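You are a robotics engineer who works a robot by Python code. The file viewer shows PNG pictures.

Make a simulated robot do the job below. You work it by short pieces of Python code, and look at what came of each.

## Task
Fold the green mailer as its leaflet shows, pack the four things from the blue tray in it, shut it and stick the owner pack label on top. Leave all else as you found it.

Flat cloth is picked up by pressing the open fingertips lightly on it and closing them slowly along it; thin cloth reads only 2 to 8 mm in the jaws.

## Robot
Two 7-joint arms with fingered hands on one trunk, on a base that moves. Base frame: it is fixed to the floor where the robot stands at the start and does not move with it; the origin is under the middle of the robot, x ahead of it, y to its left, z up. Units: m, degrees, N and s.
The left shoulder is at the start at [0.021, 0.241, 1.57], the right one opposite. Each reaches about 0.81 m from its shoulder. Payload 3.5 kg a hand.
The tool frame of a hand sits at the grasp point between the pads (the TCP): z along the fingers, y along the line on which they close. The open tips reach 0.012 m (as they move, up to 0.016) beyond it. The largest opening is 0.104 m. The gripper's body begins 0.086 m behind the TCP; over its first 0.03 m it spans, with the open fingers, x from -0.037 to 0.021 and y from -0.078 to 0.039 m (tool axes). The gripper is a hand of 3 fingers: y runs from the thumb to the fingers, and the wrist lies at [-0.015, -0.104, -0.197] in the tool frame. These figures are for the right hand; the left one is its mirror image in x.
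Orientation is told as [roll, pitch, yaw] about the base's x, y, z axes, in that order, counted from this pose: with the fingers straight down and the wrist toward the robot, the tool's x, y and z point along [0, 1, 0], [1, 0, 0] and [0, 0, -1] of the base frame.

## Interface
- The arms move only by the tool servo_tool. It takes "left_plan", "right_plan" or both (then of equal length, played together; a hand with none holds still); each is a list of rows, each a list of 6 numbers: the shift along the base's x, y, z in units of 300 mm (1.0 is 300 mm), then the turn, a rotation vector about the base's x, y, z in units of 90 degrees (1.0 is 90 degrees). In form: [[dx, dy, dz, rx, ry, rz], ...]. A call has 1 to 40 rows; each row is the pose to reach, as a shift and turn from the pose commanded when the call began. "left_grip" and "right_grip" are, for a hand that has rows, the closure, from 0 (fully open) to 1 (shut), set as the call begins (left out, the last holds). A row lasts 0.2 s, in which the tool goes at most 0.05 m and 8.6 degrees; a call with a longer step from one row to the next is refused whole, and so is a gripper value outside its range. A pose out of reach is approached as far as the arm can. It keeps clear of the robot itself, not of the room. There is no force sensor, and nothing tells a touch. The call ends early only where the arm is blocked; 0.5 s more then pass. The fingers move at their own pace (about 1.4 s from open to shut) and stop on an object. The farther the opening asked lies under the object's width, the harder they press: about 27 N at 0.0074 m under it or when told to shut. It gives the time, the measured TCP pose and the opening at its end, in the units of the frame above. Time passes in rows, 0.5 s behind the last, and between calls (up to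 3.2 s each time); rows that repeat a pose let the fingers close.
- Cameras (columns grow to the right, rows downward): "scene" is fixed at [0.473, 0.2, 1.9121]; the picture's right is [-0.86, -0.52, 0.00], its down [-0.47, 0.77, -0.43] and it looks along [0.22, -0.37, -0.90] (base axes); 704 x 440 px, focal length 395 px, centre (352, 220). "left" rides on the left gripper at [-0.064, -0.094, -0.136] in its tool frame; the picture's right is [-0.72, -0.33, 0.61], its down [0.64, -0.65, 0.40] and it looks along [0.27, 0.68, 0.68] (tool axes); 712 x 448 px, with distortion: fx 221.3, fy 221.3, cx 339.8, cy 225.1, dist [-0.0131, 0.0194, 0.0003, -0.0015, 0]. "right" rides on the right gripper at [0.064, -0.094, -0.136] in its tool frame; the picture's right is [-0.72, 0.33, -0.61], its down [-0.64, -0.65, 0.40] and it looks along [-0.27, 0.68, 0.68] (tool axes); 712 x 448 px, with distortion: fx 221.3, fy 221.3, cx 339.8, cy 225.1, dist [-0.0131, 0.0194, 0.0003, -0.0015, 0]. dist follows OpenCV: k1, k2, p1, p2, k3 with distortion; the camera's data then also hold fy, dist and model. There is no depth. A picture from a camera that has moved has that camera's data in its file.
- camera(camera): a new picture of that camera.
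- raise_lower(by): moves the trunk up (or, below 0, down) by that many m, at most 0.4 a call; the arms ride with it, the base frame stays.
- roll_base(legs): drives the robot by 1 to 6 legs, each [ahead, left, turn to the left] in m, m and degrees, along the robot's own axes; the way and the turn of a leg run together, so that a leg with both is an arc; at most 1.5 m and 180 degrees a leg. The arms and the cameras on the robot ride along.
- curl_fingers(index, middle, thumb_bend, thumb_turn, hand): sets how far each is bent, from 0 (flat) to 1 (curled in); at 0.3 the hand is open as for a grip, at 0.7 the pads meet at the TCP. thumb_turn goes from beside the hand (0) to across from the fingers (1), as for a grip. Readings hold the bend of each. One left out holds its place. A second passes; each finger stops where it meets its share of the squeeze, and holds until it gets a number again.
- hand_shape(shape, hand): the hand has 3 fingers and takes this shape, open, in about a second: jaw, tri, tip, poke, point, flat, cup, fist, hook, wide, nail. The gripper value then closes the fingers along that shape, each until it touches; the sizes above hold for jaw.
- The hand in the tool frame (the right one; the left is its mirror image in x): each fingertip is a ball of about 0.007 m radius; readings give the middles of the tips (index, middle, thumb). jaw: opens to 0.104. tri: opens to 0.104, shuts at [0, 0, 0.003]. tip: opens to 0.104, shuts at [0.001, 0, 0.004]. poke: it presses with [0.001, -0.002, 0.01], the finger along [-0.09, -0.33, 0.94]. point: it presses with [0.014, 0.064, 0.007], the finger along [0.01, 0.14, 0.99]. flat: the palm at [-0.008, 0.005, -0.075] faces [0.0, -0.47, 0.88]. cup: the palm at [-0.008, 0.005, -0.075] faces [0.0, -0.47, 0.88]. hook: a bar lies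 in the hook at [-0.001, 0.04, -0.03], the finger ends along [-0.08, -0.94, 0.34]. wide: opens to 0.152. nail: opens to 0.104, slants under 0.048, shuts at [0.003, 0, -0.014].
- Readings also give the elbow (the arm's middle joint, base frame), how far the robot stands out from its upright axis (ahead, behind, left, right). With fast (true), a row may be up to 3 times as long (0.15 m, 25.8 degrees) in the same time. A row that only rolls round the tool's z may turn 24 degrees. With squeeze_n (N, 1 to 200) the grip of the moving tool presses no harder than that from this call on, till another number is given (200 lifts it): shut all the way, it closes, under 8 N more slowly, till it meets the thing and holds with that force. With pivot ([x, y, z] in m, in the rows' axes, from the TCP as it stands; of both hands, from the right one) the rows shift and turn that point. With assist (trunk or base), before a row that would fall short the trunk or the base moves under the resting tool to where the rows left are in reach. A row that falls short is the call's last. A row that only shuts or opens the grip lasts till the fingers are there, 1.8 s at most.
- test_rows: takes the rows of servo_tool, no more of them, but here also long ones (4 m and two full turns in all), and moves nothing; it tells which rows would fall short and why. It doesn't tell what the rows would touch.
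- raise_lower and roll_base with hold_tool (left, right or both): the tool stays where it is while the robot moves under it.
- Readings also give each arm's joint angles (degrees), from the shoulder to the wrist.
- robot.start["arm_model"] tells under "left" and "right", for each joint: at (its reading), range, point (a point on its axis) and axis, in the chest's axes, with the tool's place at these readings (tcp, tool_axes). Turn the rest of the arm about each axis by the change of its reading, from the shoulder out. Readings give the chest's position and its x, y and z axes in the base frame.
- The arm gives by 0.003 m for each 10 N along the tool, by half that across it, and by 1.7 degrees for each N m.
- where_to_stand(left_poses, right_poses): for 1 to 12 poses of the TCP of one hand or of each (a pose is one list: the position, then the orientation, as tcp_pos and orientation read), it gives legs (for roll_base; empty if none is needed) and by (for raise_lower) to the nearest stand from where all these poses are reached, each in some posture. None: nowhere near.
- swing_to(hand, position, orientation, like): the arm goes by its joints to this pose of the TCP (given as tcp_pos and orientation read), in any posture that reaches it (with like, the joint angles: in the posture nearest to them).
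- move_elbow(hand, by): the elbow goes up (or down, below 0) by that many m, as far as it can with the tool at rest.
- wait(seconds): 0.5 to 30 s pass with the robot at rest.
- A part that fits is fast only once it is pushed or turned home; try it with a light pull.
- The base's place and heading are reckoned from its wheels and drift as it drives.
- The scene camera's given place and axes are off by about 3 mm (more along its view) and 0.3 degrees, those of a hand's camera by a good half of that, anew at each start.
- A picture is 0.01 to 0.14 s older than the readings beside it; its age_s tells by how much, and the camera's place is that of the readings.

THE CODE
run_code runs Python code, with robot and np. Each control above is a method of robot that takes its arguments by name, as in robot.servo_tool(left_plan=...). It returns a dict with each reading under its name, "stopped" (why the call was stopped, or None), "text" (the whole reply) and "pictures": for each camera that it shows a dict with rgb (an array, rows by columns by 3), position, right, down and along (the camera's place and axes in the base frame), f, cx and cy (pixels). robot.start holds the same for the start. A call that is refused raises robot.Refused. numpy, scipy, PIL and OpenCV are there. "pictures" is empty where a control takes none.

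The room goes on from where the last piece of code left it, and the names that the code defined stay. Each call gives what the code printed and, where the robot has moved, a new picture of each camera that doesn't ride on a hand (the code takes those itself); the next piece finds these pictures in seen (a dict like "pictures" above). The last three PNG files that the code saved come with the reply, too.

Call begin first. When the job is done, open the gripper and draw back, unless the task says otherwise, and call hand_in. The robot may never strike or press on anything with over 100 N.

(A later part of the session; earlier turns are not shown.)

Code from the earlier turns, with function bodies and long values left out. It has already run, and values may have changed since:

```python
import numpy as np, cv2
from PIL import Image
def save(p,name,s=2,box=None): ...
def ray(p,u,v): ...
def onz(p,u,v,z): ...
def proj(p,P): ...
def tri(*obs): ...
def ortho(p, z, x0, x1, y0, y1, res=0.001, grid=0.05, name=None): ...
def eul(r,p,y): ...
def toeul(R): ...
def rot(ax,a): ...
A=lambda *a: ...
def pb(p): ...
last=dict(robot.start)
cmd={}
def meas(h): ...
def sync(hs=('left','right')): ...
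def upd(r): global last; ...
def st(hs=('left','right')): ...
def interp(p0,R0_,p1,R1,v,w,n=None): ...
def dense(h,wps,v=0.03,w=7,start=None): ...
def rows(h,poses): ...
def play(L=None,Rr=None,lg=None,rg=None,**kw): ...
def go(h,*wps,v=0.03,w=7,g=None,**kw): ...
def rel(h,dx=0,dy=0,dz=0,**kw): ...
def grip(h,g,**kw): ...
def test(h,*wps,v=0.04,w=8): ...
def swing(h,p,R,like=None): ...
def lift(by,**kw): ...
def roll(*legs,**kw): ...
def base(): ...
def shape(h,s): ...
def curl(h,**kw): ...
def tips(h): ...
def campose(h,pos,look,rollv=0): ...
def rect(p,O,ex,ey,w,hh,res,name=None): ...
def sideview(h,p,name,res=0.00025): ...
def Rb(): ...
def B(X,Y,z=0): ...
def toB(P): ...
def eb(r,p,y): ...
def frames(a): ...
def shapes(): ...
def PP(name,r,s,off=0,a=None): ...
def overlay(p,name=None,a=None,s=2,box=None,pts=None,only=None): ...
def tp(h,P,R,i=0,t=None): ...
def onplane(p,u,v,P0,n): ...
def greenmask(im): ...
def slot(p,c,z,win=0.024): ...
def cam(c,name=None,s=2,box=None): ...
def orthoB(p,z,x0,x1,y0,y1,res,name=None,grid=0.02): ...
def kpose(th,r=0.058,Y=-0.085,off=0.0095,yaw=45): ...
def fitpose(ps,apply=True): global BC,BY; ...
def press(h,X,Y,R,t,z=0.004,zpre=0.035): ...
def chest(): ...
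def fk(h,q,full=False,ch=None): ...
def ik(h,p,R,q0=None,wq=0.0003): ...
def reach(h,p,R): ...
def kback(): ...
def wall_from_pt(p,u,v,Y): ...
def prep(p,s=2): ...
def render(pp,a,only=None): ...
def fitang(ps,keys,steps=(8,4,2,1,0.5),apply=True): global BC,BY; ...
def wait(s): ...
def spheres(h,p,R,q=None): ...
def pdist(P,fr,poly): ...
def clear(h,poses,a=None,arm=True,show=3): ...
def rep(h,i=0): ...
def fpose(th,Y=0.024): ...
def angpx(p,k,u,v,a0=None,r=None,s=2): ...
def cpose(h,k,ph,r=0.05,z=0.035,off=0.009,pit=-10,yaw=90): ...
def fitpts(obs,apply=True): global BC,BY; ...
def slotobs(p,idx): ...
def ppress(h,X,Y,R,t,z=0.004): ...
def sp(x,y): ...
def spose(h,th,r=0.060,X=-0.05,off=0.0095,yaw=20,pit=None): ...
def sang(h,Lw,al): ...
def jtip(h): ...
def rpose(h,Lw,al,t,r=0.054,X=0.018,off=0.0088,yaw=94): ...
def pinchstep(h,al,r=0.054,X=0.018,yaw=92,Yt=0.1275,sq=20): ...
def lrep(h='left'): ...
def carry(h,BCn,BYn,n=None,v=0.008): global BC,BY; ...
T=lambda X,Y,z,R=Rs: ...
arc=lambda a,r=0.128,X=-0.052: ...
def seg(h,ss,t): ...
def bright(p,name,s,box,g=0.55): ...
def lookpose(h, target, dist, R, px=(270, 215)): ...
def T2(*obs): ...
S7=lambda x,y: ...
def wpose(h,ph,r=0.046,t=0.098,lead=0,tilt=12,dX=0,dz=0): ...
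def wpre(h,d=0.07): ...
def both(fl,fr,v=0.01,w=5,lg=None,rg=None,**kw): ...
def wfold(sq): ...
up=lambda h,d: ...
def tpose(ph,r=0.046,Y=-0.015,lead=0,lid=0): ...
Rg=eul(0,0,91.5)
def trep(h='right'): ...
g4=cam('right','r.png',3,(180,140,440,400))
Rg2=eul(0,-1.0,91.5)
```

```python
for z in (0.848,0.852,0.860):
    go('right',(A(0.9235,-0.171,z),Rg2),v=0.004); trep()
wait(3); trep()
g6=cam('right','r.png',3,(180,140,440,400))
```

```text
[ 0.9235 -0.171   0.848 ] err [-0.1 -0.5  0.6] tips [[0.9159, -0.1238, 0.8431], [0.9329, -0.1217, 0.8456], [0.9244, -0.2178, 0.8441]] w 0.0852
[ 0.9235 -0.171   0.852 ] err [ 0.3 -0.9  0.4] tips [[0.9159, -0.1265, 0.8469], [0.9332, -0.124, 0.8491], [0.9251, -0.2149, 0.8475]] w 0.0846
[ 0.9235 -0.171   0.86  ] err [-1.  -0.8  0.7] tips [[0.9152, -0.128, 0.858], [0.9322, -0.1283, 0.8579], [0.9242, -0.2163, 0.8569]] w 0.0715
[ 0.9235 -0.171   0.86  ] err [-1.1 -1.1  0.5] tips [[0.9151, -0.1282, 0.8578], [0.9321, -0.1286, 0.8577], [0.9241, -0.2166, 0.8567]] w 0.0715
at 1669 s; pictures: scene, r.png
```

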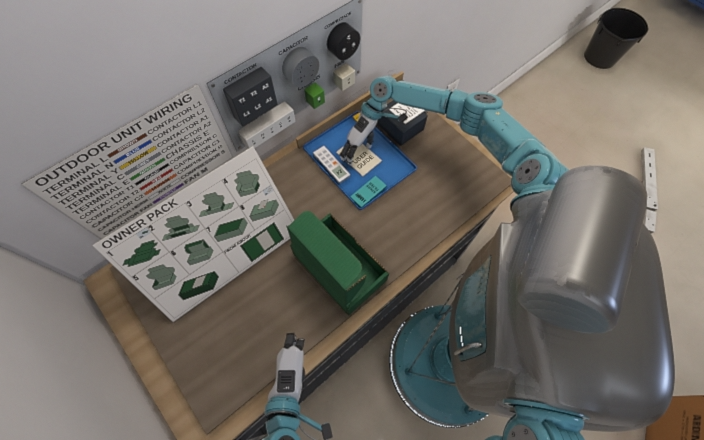

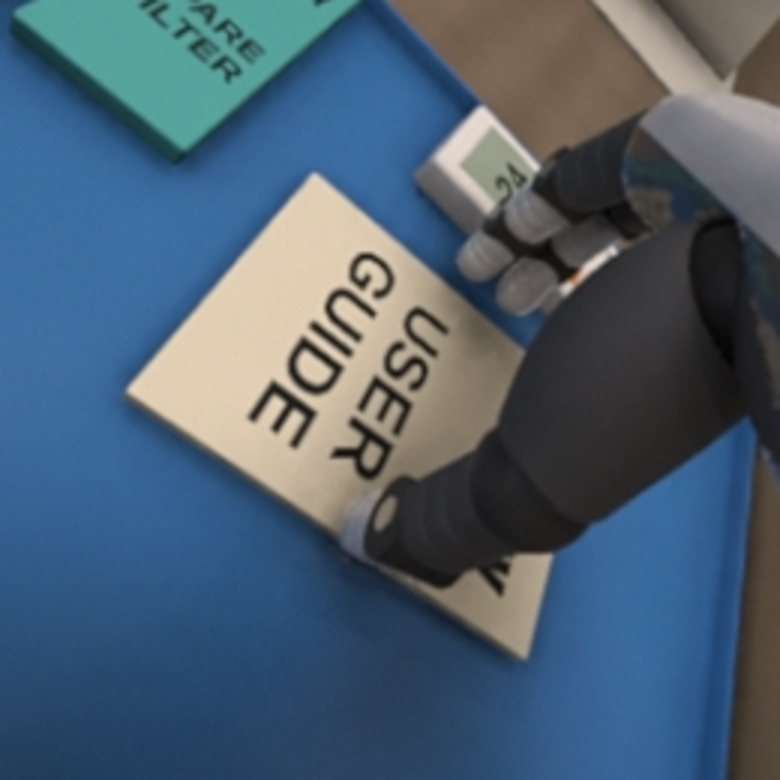

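```python
grip('right',0.08); wait(1)
Rg2=eul(0,-0.3,91.5)
go('right',(A(0.9235,-0.171,0.851),Rg2),v=0.005); go('right',(A(0.9235,-0.171,0.8462),Rg2),v=0.003); trep()
grip('right',1.0,squeeze_n=2.5); trep(); wait(1.5); trep(); wait(1.5); trep()
for z in (0.850,0.856):
    go('right',(A(0.9235,-0.171,z),Rg2),v=0.004); trep()
g6=cam('right','r.png',3,(180,140,440,400))
```

```text
[ 0.9235 -0.171   0.8462] err [-0.2 -0.6  0.1] tips [[0.9159, -0.1179, 0.8436], [0.9327, -0.1167, 0.8431], [0.9251, -0.2259, 0.8427]] w 0.0954
[ 0.9235 -0.171   0.8462] err [0.7 1.1 1.4] tips [[0.9164, -0.1223, 0.8434], [0.9339, -0.1217, 0.8441], [0.9263, -0.2196, 0.8444]] w 0.0816
[ 0.9235 -0.171   0.8462] err [-0.2 -0.1  1.1] tips [[0.9157, -0.1235, 0.8428], [0.9331, -0.123, 0.8436], [0.9242, -0.2191, 0.8438]] w 0.0814
[ 0.9235 -0.171   0.8462] err [-0.2 -0.1  1.1] tips [[0.9157, -0.1235, 0.8428], [0.9331, -0.123, 0.8436], [0.9242, -0.2191, 0.8438]] w 0.0814
[ 0.9235 -0.171   0.85  ] err [ 0.1 -0.3  0.4] tips [[0.9158, -0.1252, 0.8465], [0.9336, -0.1244, 0.8462], [0.9253, -0.217, 0.8461]] w 0.0804
[ 0.9235 -0.171   0.856 ] err [-0.6 -1.8 -0.6] tips [[0.9153, -0.131, 0.8511], [0.9326, -0.1289, 0.8513], [0.924, -0.2163, 0.8519]] w 0.0718
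at 1678 s; pictures: scene, r.png
```

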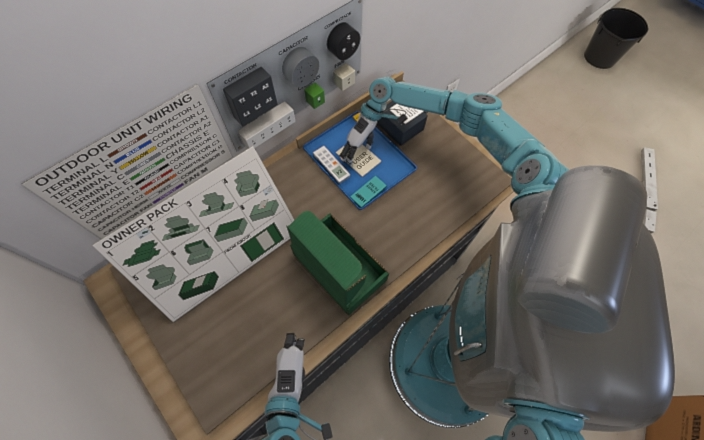

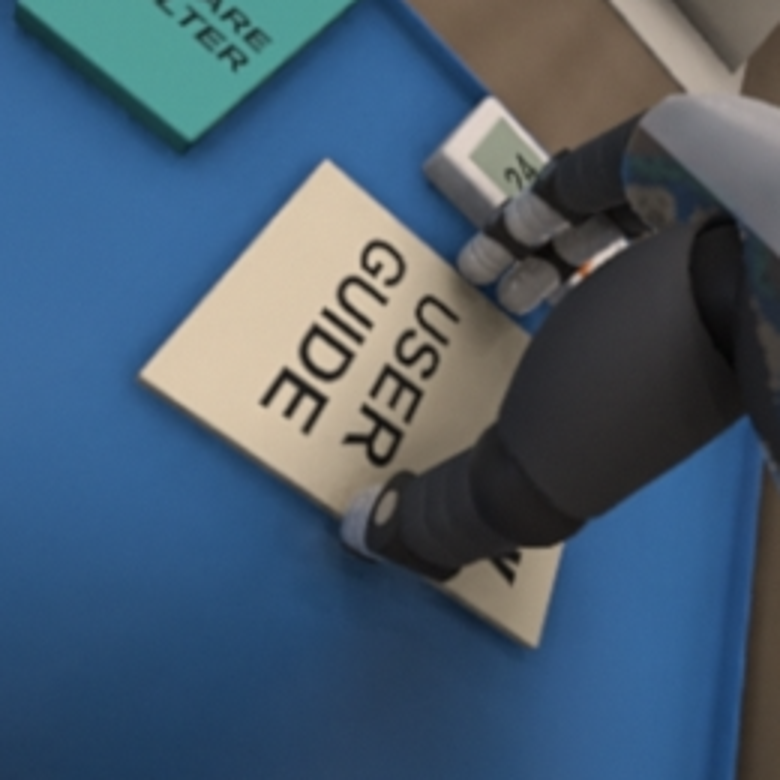

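```python
go('right',(A(0.92,-0.171,0.92),Rg),g=0.08,v=0.02,squeeze_n=10)
shape('right','nail')
ims=[]
for g in (0.0,0.15,0.35,0.55,0.75):
    grip('right',g); wait(1.0); print(g,last['right_grip_width'],last['right_fingertips'],last['right_bend'])
    c=cam('right'); ims.append(cv2.resize(c['rgb'][160:370,270:420],None,fx=3,fy=3,interpolation=cv2.INTER_CUBIC))
Image.fromarray(np.hstack(ims[:3])).save('n1.png'); Image.fromarray(np.hstack(ims[3:])).save('n2.png')
```

```text
0.0 0.0959 [[-0.0003, 0.0572, 0.0024], [-0.009, -0.0038, -0.0466], [0.0004, -0.0591, 0.0017]] [0.31, 0.93, 0.34, 0.98]
0.15 0.0908 [[0.0004, 0.047, 0.0065], [-0.009, -0.0038, -0.0466], [0.0005, -0.0515, 0.0034]] [0.36, 0.93, 0.37, 0.98]
0.35 0.0702 [[0.0003, 0.0305, 0.0018], [-0.0088, -0.0031, -0.0552], [0.0013, -0.031, 0.001]] [0.53, 0.98, 0.5, 1.0]
0.55 0.0479 [[0.0012, 0.0312, -0.0142], [-0.0095, -0.003, -0.0469], [0.0005, -0.0305, -0.0145]] [0.6, 0.93, 0.39, 1.0]
0.75 0.025 [[0.002, 0.0203, -0.0123], [-0.0095, -0.0034, -0.0466], [0.0015, -0.0215, -0.0154]] [0.71, 0.93, 0.5, 1.0]
at 1692 s; pictures: scene, n1.png, n2.png
```

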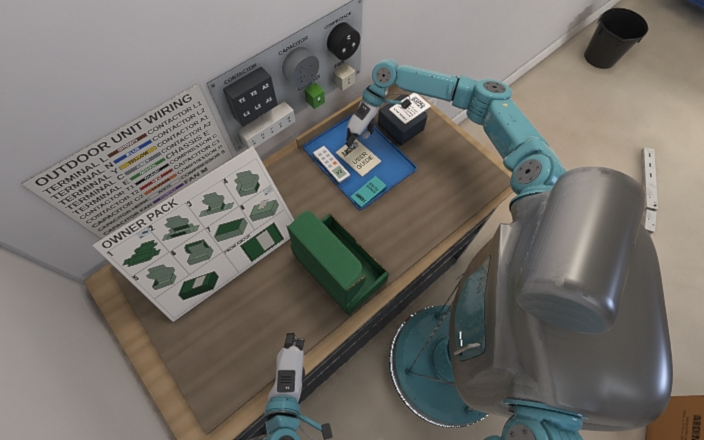

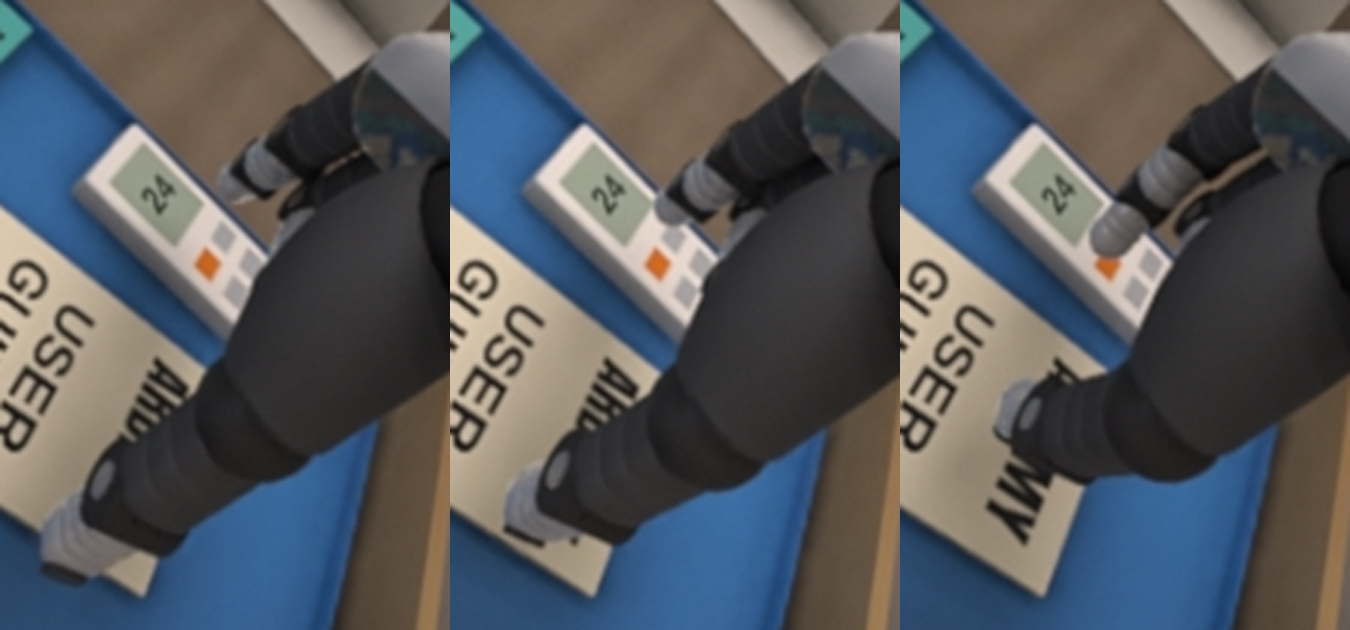

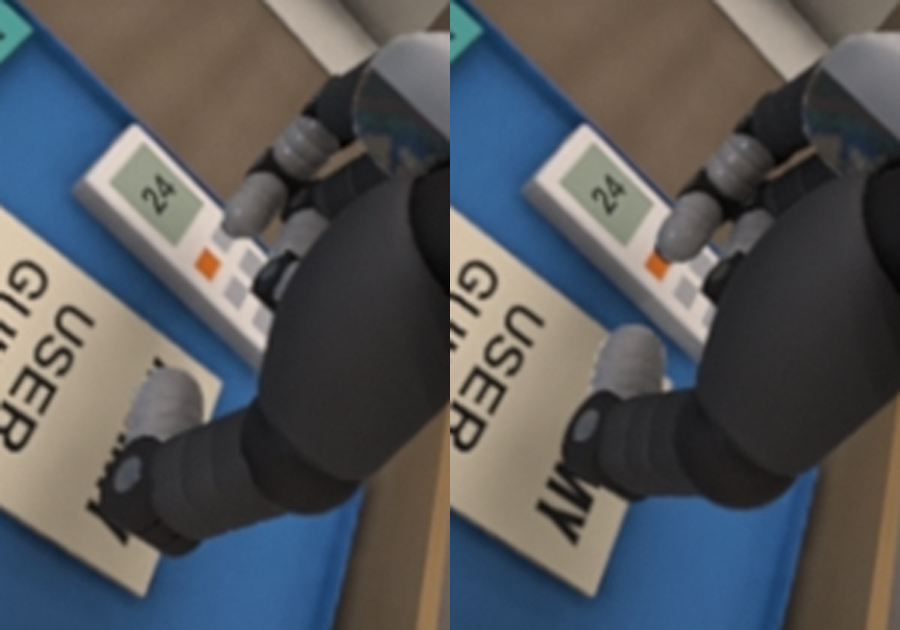

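```python
grip('right',0.56); wait(1.2); TT=np.array(last['right_fingertips'][2]); print(last['right_fingertips'])
c=cam('right'); ortho(c,0.8405,0.84,1.0,-0.25,-0.09,name='o1.png',res=0.0002,grid=0.01)
Rn=eul(0,-8,91.5)
TP=lambda u,v,z,R=None: tp('right',A(u,v,z),Rn if R is None else R,t=TT)
go('right',TP(0.9235,-0.228,0.865),v=0.015)
for z in (0.851,0.848,0.846,0.8445):
    go('right',TP(0.9235,-0.228,z),v=0.004); trep()
g6=cam('right','r.png',3,(180,140,440,400))
```

```text
[[0.0012, 0.0303, -0.0141], [-0.0095, -0.0034, -0.0466], [0.0009, -0.031, -0.0152]]
[ 0.9235 -0.1952  0.8403] err [-1.4 -1.4 -1.2] tips [[0.9202, -0.1686, 0.8572], [0.9319, -0.206, 0.8848], [0.9222, -0.2294, 0.85]] w 0.0459
[ 0.9235 -0.1952  0.8373] err [-0.3  0.2  0.2] tips [[0.9212, -0.167, 0.8556], [0.933, -0.2044, 0.8832], [0.9232, -0.2278, 0.8484]] w 0.0459
[ 0.9235 -0.1952  0.8353] err [-0.  -0.1 -1.3] tips [[0.9215, -0.1672, 0.8521], [0.9333, -0.2047, 0.8797], [0.9235, -0.228, 0.8449]] w 0.0459
[ 0.9235 -0.1952  0.8338] err [-0.  -1.7  0.2] tips [[0.9215, -0.1689, 0.8521], [0.9333, -0.2063, 0.8797], [0.9235, -0.2297, 0.8449]] w 0.0459
at 1699 s; pictures: scene, o1.png, r.png
```

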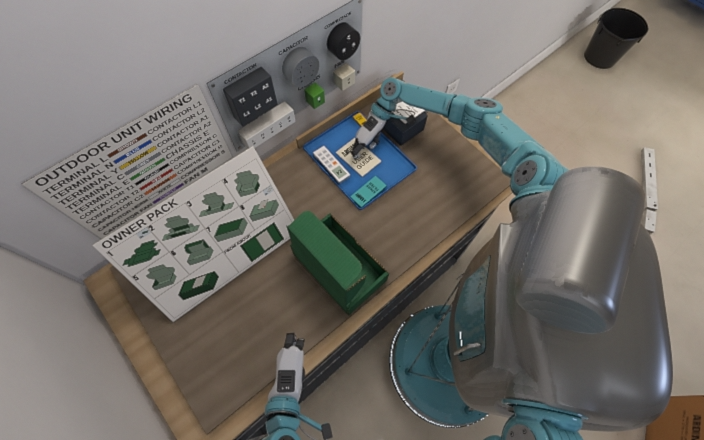

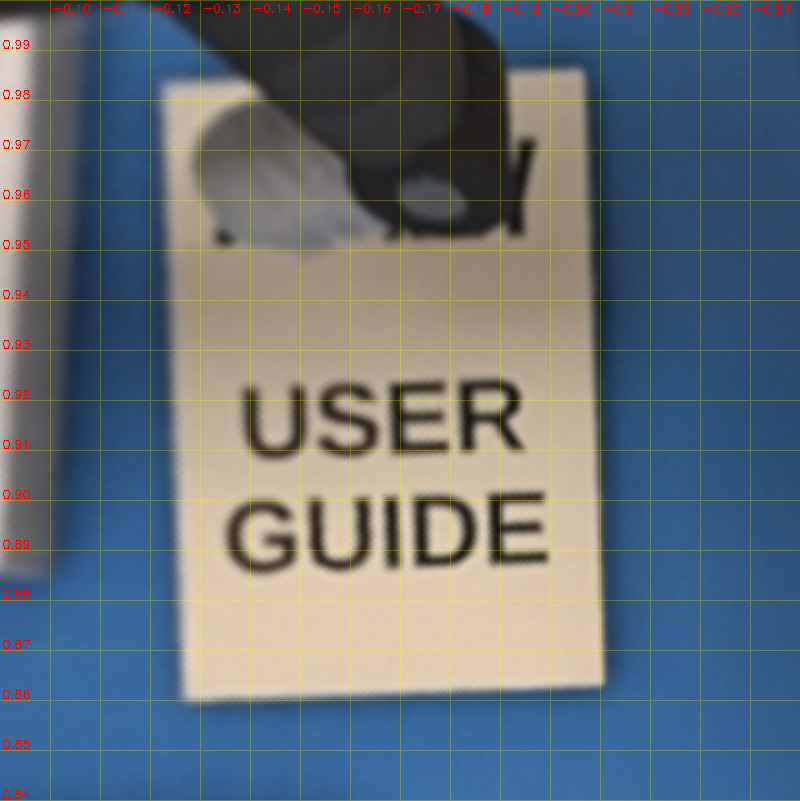

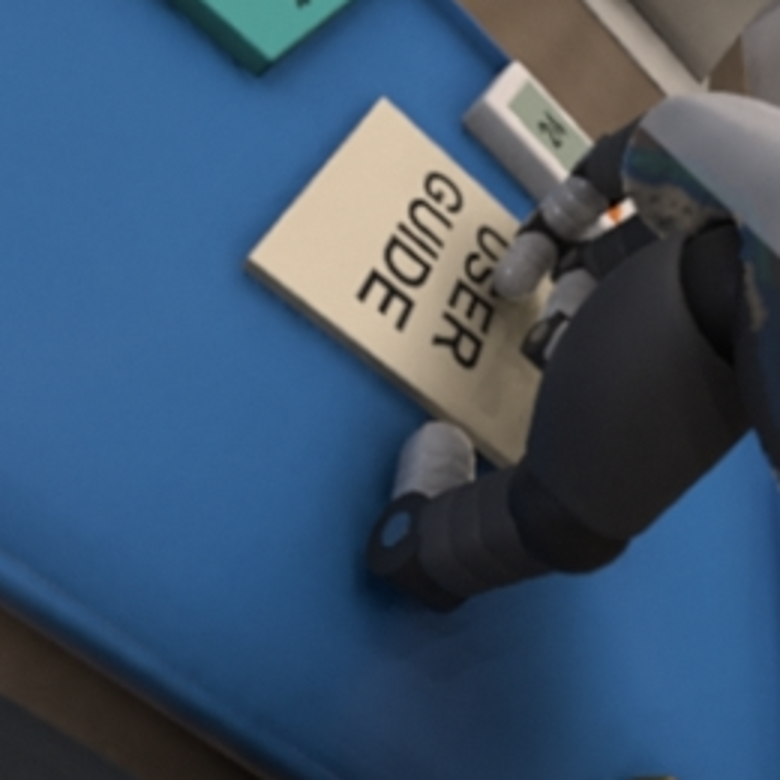

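```python
for z in (0.843,0.8415):
    go('right',TP(0.9235,-0.228,z),v=0.004); wait(0.5); trep()
g6=cam('right','r0.png',3,(180,140,440,400))
```

```text
[ 0.9235 -0.1952  0.8323] err [-0.1 -1.9  1.4] tips [[0.9214, -0.1689, 0.8517], [0.9331, -0.2064, 0.8794], [0.9234, -0.2298, 0.8446]] w 0.0459
[ 0.9235 -0.1952  0.8308] err [-0.5 -1.7  2.7] tips [[0.9211, -0.1687, 0.8514], [0.9326, -0.206, 0.8793], [0.923, -0.2296, 0.8446]] w 0.0459
at 1701 s; pictures: scene, r0.png
```

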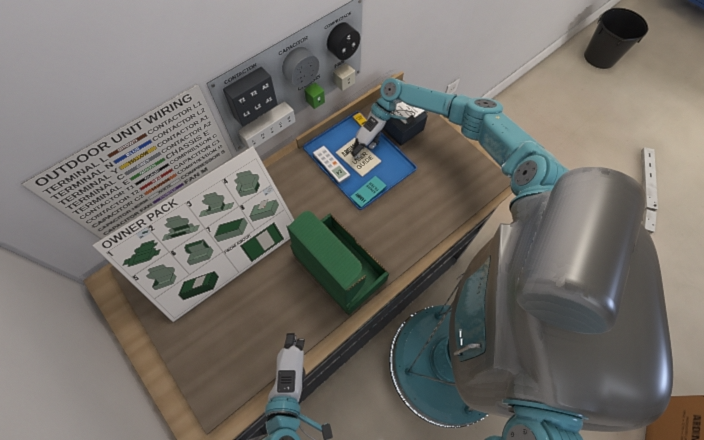

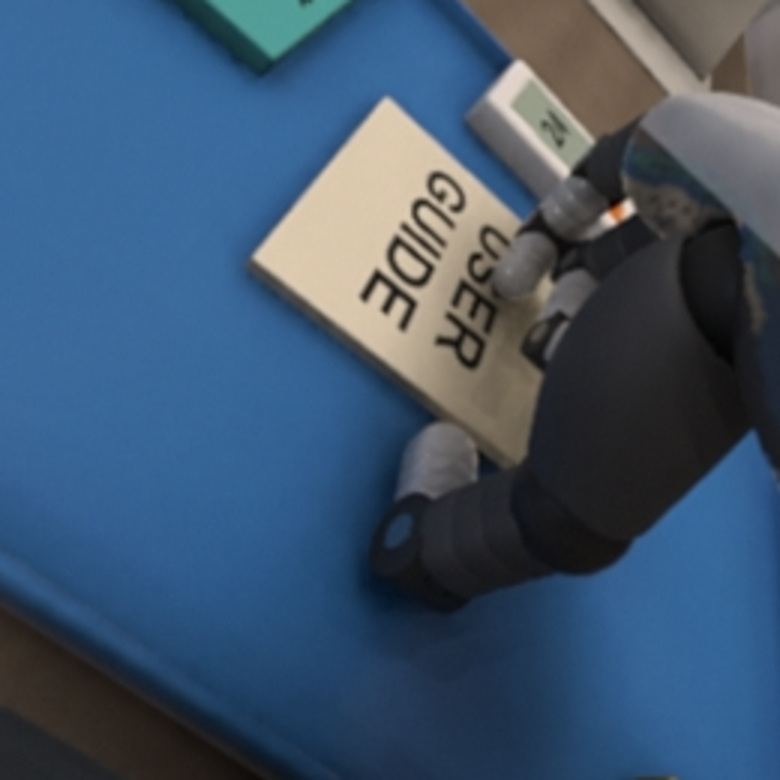

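```python
ims=[]
go('right',TP(0.9235,-0.228,0.8438),v=0.004)
for v in (-0.218,-0.211,-0.204):
    go('right',TP(0.9235,v,0.8438),v=0.002); trep()
    c=cam('right'); ims.append(cv2.resize(c['rgb'][150:350,240:400],None,fx=3,fy=3,interpolation=cv2.INTER_CUBIC))
Image.fromarray(np.hstack(ims)).save('n1.png')
ortho(c,0.8405,0.76,1.0,-0.30,-0.03,name='o1.png',res=0.0003,grid=0.01)
```

```text
[ 0.9235 -0.1852  0.8331] err [-0.5  0.5  0.9] tips [[0.9211, -0.1566, 0.852], [0.9329, -0.194, 0.8797], [0.9232, -0.2177, 0.8449]] w 0.0459
[ 0.9235 -0.1782  0.8331] err [-0.1  0.9 -0.1] tips [[0.9214, -0.1492, 0.851], [0.9333, -0.1866, 0.8787], [0.9236, -0.2104, 0.8439]] w 0.0461
[ 0.9235 -0.1712  0.8331] err [-1.5 -0.   0.7] tips [[0.9201, -0.1431, 0.8518], [0.9319, -0.1805, 0.8795], [0.9225, -0.2039, 0.845]] w 0.0461
at 1705 s; pictures: scene, n1.png, o1.png
```

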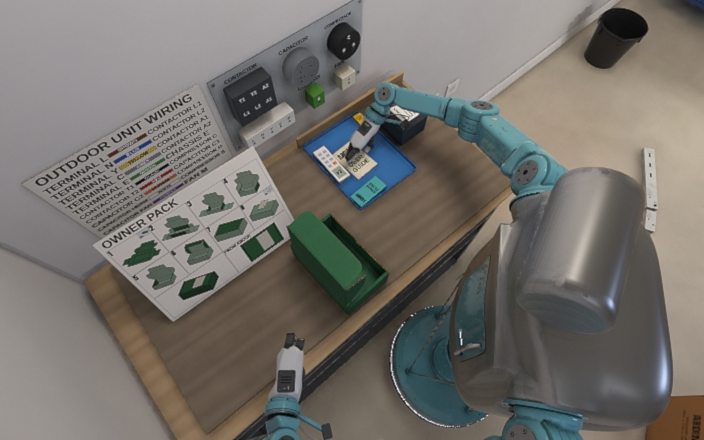

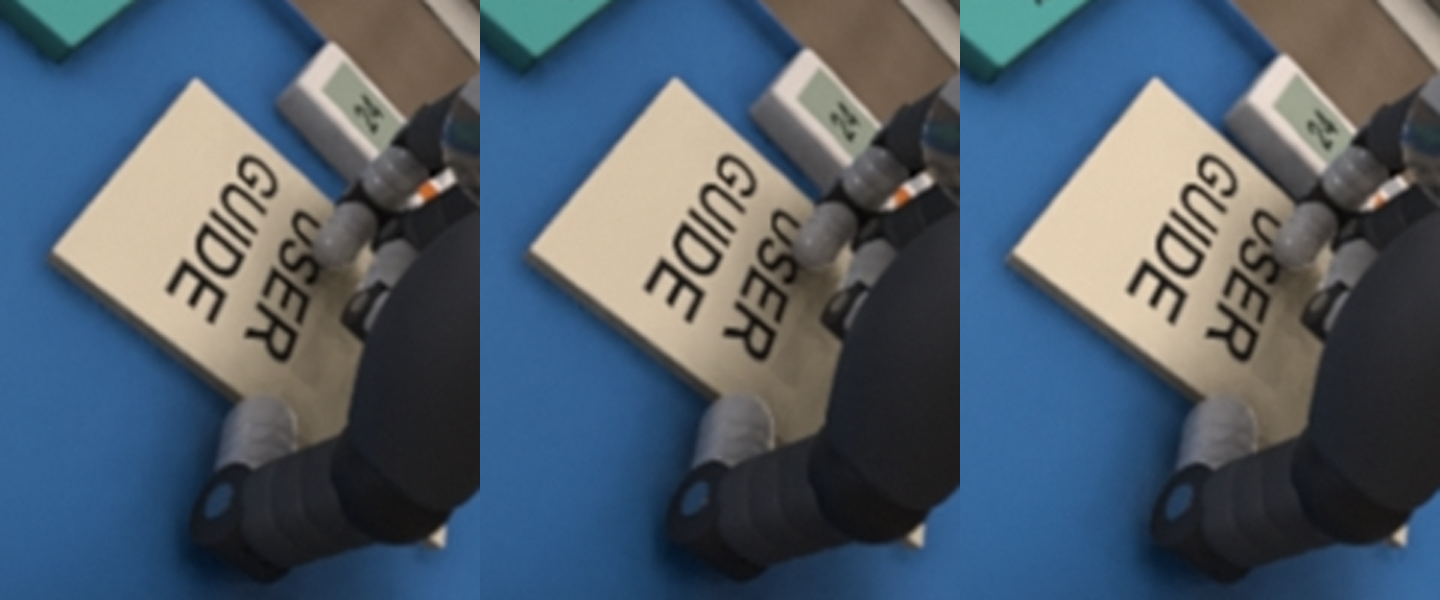

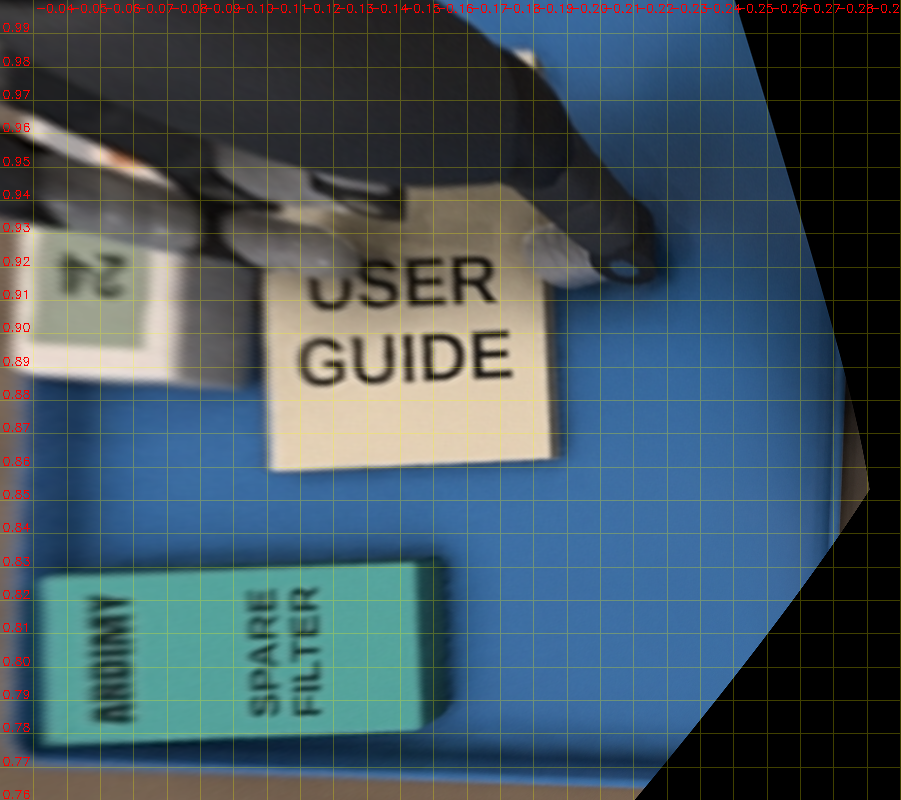

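```python
ims=[]
for v in (-0.199,-0.194,-0.189):
    go('right',TP(0.9235,v,0.8435),v=0.002); trep()
    c=cam('right'); ims.append(cv2.resize(c['rgb'][150:350,240:400],None,fx=3,fy=3,interpolation=cv2.INTER_CUBIC))
Image.fromarray(np.hstack(ims)).save('n1.png')
ortho(c,0.8405,0.76,1.0,-0.30,-0.03,name='o1.png',res=0.0003,grid=0.01)
```

```text
[ 0.9235 -0.1662  0.8328] err [-0.7 -2.1  1.1] tips [[0.9208, -0.1401, 0.8519], [0.9327, -0.1775, 0.8796], [0.9228, -0.2005, 0.8446]] w 0.0461
[ 0.9235 -0.1612  0.8328] err [-0.9 -1.7  1.1] tips [[0.9206, -0.1348, 0.8519], [0.9323, -0.1722, 0.8796], [0.923, -0.1945, 0.8443]] w 0.0448
[ 0.9235 -0.1562  0.8328] err [ 0.7 -0.6  1.6] tips [[0.9222, -0.1287, 0.8524], [0.9339, -0.1661, 0.8802], [0.9242, -0.1892, 0.846]] w 0.0464
at 1708 s; pictures: scene, n1.png, o1.png
```

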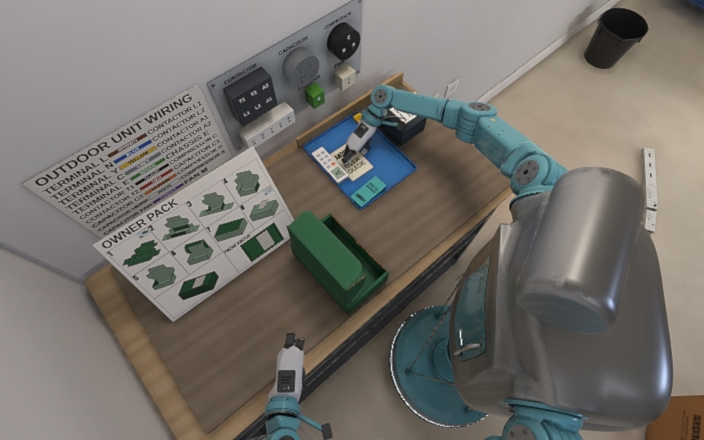

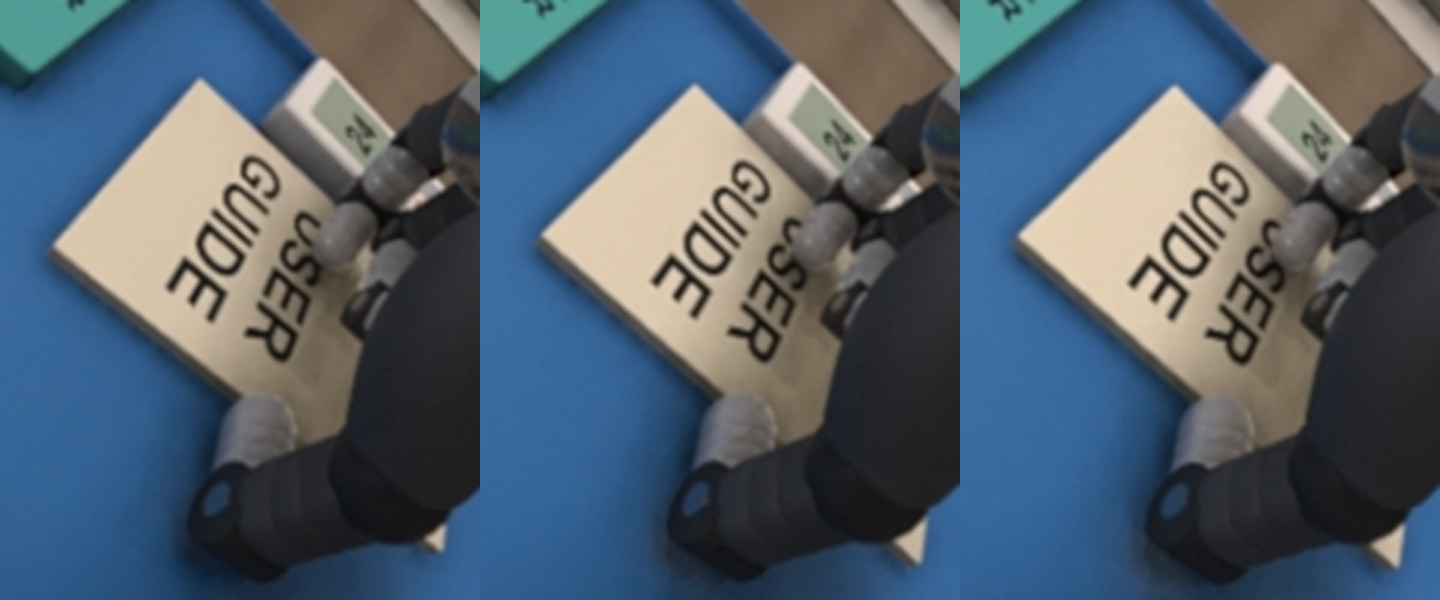

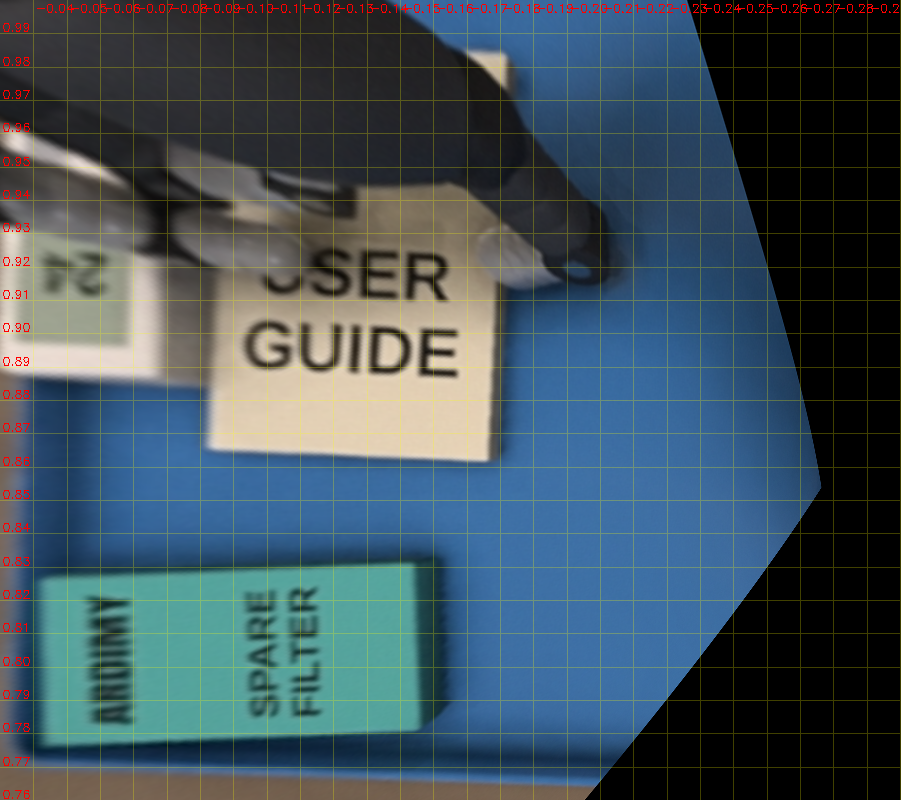

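```python
ims=[]
for v,z in ((-0.1865,0.8435),(-0.1855,0.849),(-0.1845,0.856)):
    go('right',TP(0.9235,v,z),v=0.002); trep()
    c=cam('right'); ims.append(cv2.resize(c['rgb'][150:350,240:400],None,fx=3,fy=3,interpolation=cv2.INTER_CUBIC))
Image.fromarray(np.hstack(ims)).save('n1.png')
ortho(c,0.8405,0.76,1.0,-0.30,-0.03,name='o1.png',res=0.0003,grid=0.01)
```

```text
[ 0.9235 -0.1537  0.8328] err [-0.6 -2.3  0.6] tips [[0.9209, -0.1279, 0.8514], [0.9326, -0.1654, 0.8792], [0.9234, -0.1883, 0.843]] w 0.046
[ 0.9235 -0.1527  0.8383] err [-1.1 -1.7 -2. ] tips [[0.9205, -0.1263, 0.8544], [0.9322, -0.1638, 0.882], [0.9223, -0.1876, 0.8472]] w 0.046
[ 0.9235 -0.1517  0.8453] err [-1.4 -1.2 -0.7] tips [[0.9202, -0.1248, 0.8627], [0.9319, -0.1623, 0.8903], [0.9221, -0.1852, 0.8554]] w 0.0459
at 1711 s; pictures: scene, n1.png, o1.png
```

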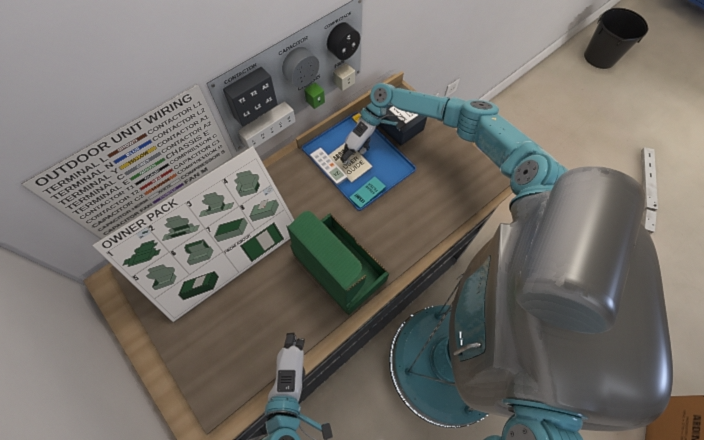

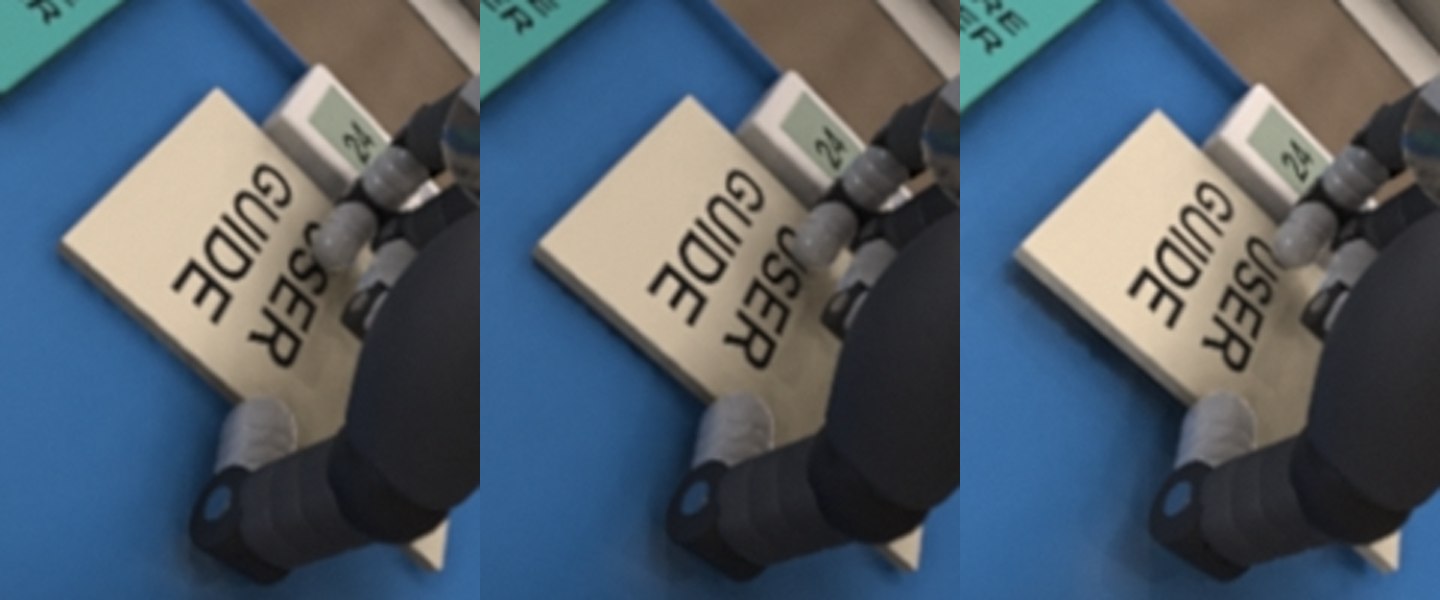

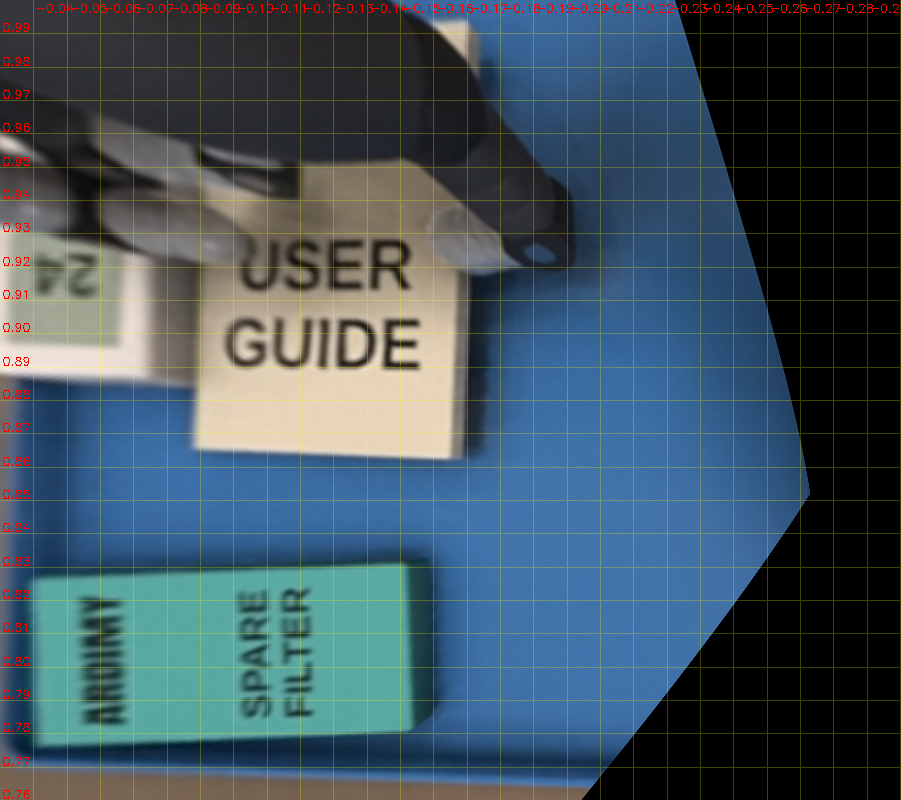

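```python
def garc(ta,extra=0.0):
    t0=np.radians(7.4); t=np.radians(ta)
    return TP(0.9235,-0.1845-0.0045*(np.sin(t)-np.sin(t0))+0.085*(np.cos(t0)-np.cos(t))+extra*np.cos(t),0.856+0.085*(np.sin(t)-np.sin(t0))-extra*np.sin(t))
ims=[]
for sg_ in ((12,17,22),(27,32),(38,44)):
    go('right',*[garc(a,0.001*min(1,(a-7)/15)) for a in sg_],v=0.004); trep()
    c=cam('right'); ims.append(cv2.resize(c['rgb'][150:350,240:400],None,fx=3,fy=3,interpolation=cv2.INTER_CUBIC))
Image.fromarray(np.hstack(ims)).save('n1.png')
```

```text
[ 0.9235 -0.1464  0.8658] err [-0.4 -0.1 -0.6] tips [[0.9212, -0.1184, 0.8833], [0.9329, -0.1559, 0.9109], [0.9228, -0.1796, 0.8762]] w 0.0465
[ 0.9235 -0.1404  0.8788] err [-0.3 -0.4 -0.8] tips [[0.9213, -0.1127, 0.8961], [0.933, -0.1502, 0.9237], [0.9229, -0.1739, 0.889]] w 0.0465
[ 0.9235 -0.1304  0.8927] err [ 0.   1.  -0.1] tips [[0.9216, -0.1013, 0.9107], [0.9333, -0.1388, 0.9383], [0.9232, -0.1625, 0.9036]] w 0.0465
at 1715 s; pictures: scene, n1.png
```

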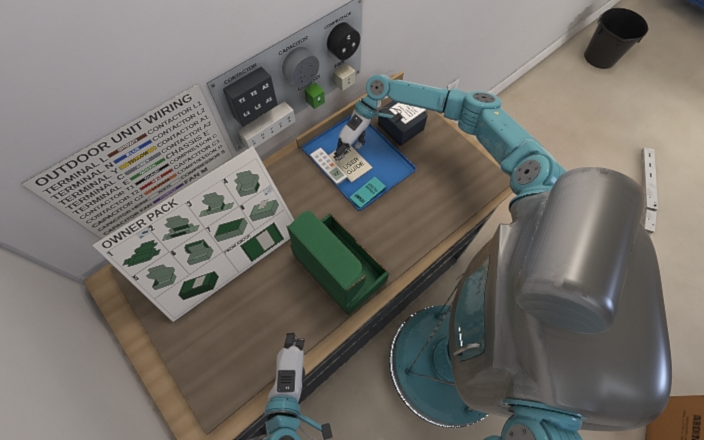

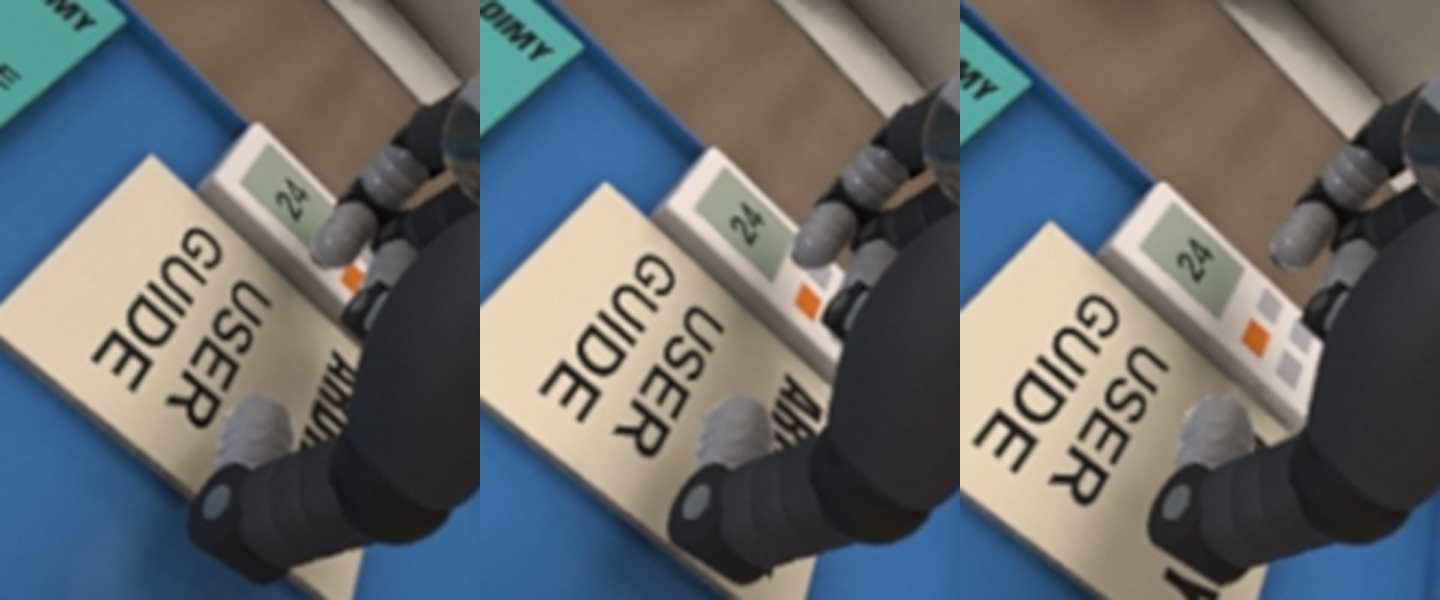

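```python
go('right',TP(0.9235,-0.215,0.875),v=0.015)
curl('right',index=0.95); print(last['right_fingertips']); TT=np.array(last['right_fingertips'][2])
for pit in (-8,0,8,16):
    R_=eul(0,pit,91.5)
    go('right',TP(0.9235,-0.205,0.855,R_),v=0.01); go('right',TP(0.9235,-0.205,0.8415,R_),v=0.004); wait(0.5)
    zs=[]
    for k in range(2):
        wait(0.5); zs.append(tips('right')[2][2])
    print(pit,np.round(zs,4),((meas('right')[0]-cmd['right'][0])*1000).round(1),last['right_fingertips'][2])
    go('right',TP(0.9235,-0.205,0.855,R_),v=0.01)
c=cam('right'); ortho(c,0.8405,0.76,1.0,-0.30,-0.03,name='o1.png',res=0.0003,grid=0.01)
```

```text
[[0.0076, 0.016, -0.0171], [-0.0095, -0.0034, -0.0466], [0.0013, -0.0313, -0.0154]]
-8 [0.8438 0.8438] [ 0.6 -0.5  2. ] [0.0013, -0.0313, -0.0154]
0 [0.8448 0.8448] [0.6 0.8 3.2] [0.0013, -0.0313, -0.0154]
8 [0.8456 0.8457] [ 1.1 -0.2  3.9] [0.0013, -0.0313, -0.0154]
16 [0.8499 0.8497] [2.  3.3 8.8] [0.0013, -0.0313, -0.0154]
at 1735 s; pictures: scene, o1.png
```

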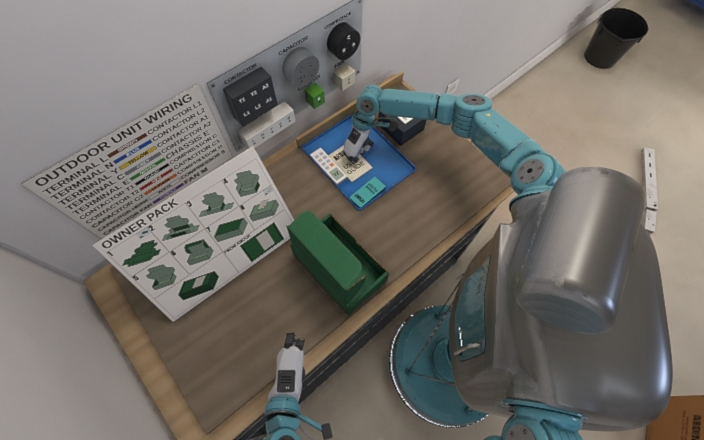

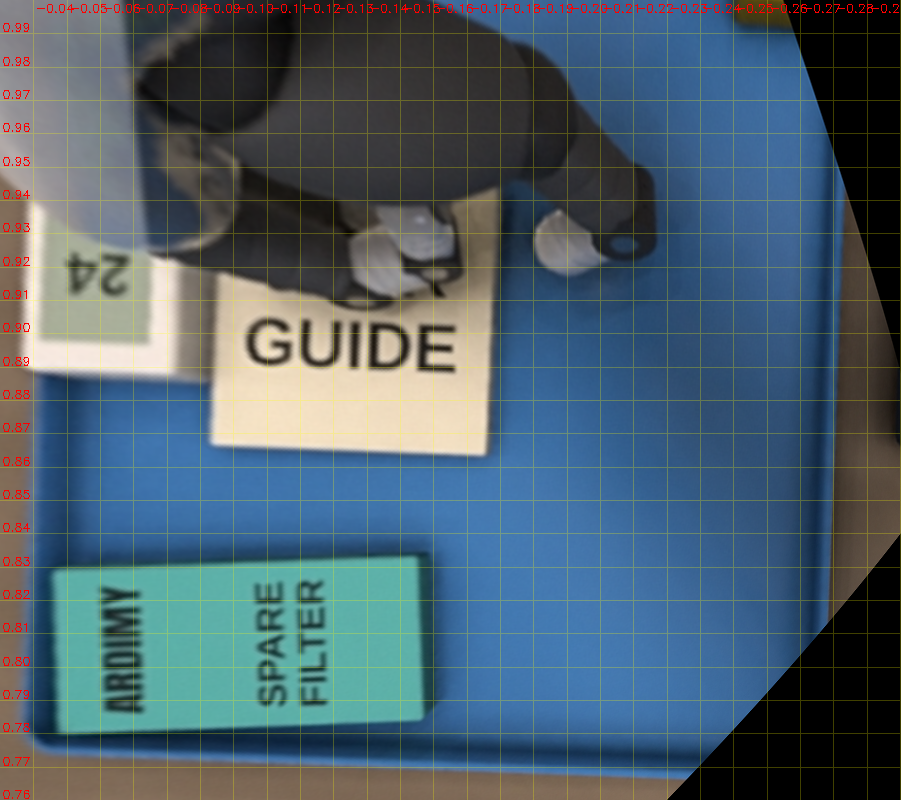

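```python
go('right',(A(0.925,-0.15,0.885),eul(0,0,88)),v=0.015)
shape('right','jaw'); grip('right',0.6); wait(1); print(last['right_fingertips'])
Rd=eul(0,0,88)
go('right',(A(0.926,-0.137,0.860),Rd),v=0.01); go('right',(A(0.926,-0.137,0.8505),Rd),v=0.003); trep()
go('right',(A(0.926,-0.187,0.8505),Rd),v=0.004); trep()
go('right',(A(0.926,-0.187,0.90),Rd),v=0.01)
shape('right','hook'); print(last['right_fingertips'],last['right_bend'])
curl('right',thumb_turn=1.0,thumb_bend=0.15); print(last['right_fingertips'],last['right_bend'])
c=cam('right','r.png',2); ortho(c,0.8405,0.76,1.04,-0.30,-0.03,name='o1.png',res=0.0003,grid=0.01)
```

```text
[[0.0058, 0.0278, 0.0041], [-0.0103, 0.0278, 0.0035], [0.0002, -0.0293, 0.0033]]
[ 0.926  -0.137   0.8505] err [-1.1  0.4  2.9] tips [[0.9201, -0.1086, 0.8493], [0.9362, -0.1092, 0.8499], [0.9237, -0.1659, 0.8501]] w 0.0419
[ 0.926  -0.187   0.8505] err [-0.4  0.3  2. ] tips [[0.921, -0.1592, 0.8483], [0.9379, -0.159, 0.8499], [0.9243, -0.2159, 0.8489]] w 0.0425
[[0.008, 0.0339, -0.0147], [-0.0112, 0.038, -0.0096], [0.0482, 0.0497, -0.0433]] [0.59, 0.51, 0.76, 0.16]
[[0.0084, 0.0335, -0.0165], [-0.0111, 0.0378, -0.0102], [0.0761, 0.0177, -0.035]] [0.59, 0.52, 0.33, 0.18]
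at 1750 s; pictures: scene, r.png, o1.png
```

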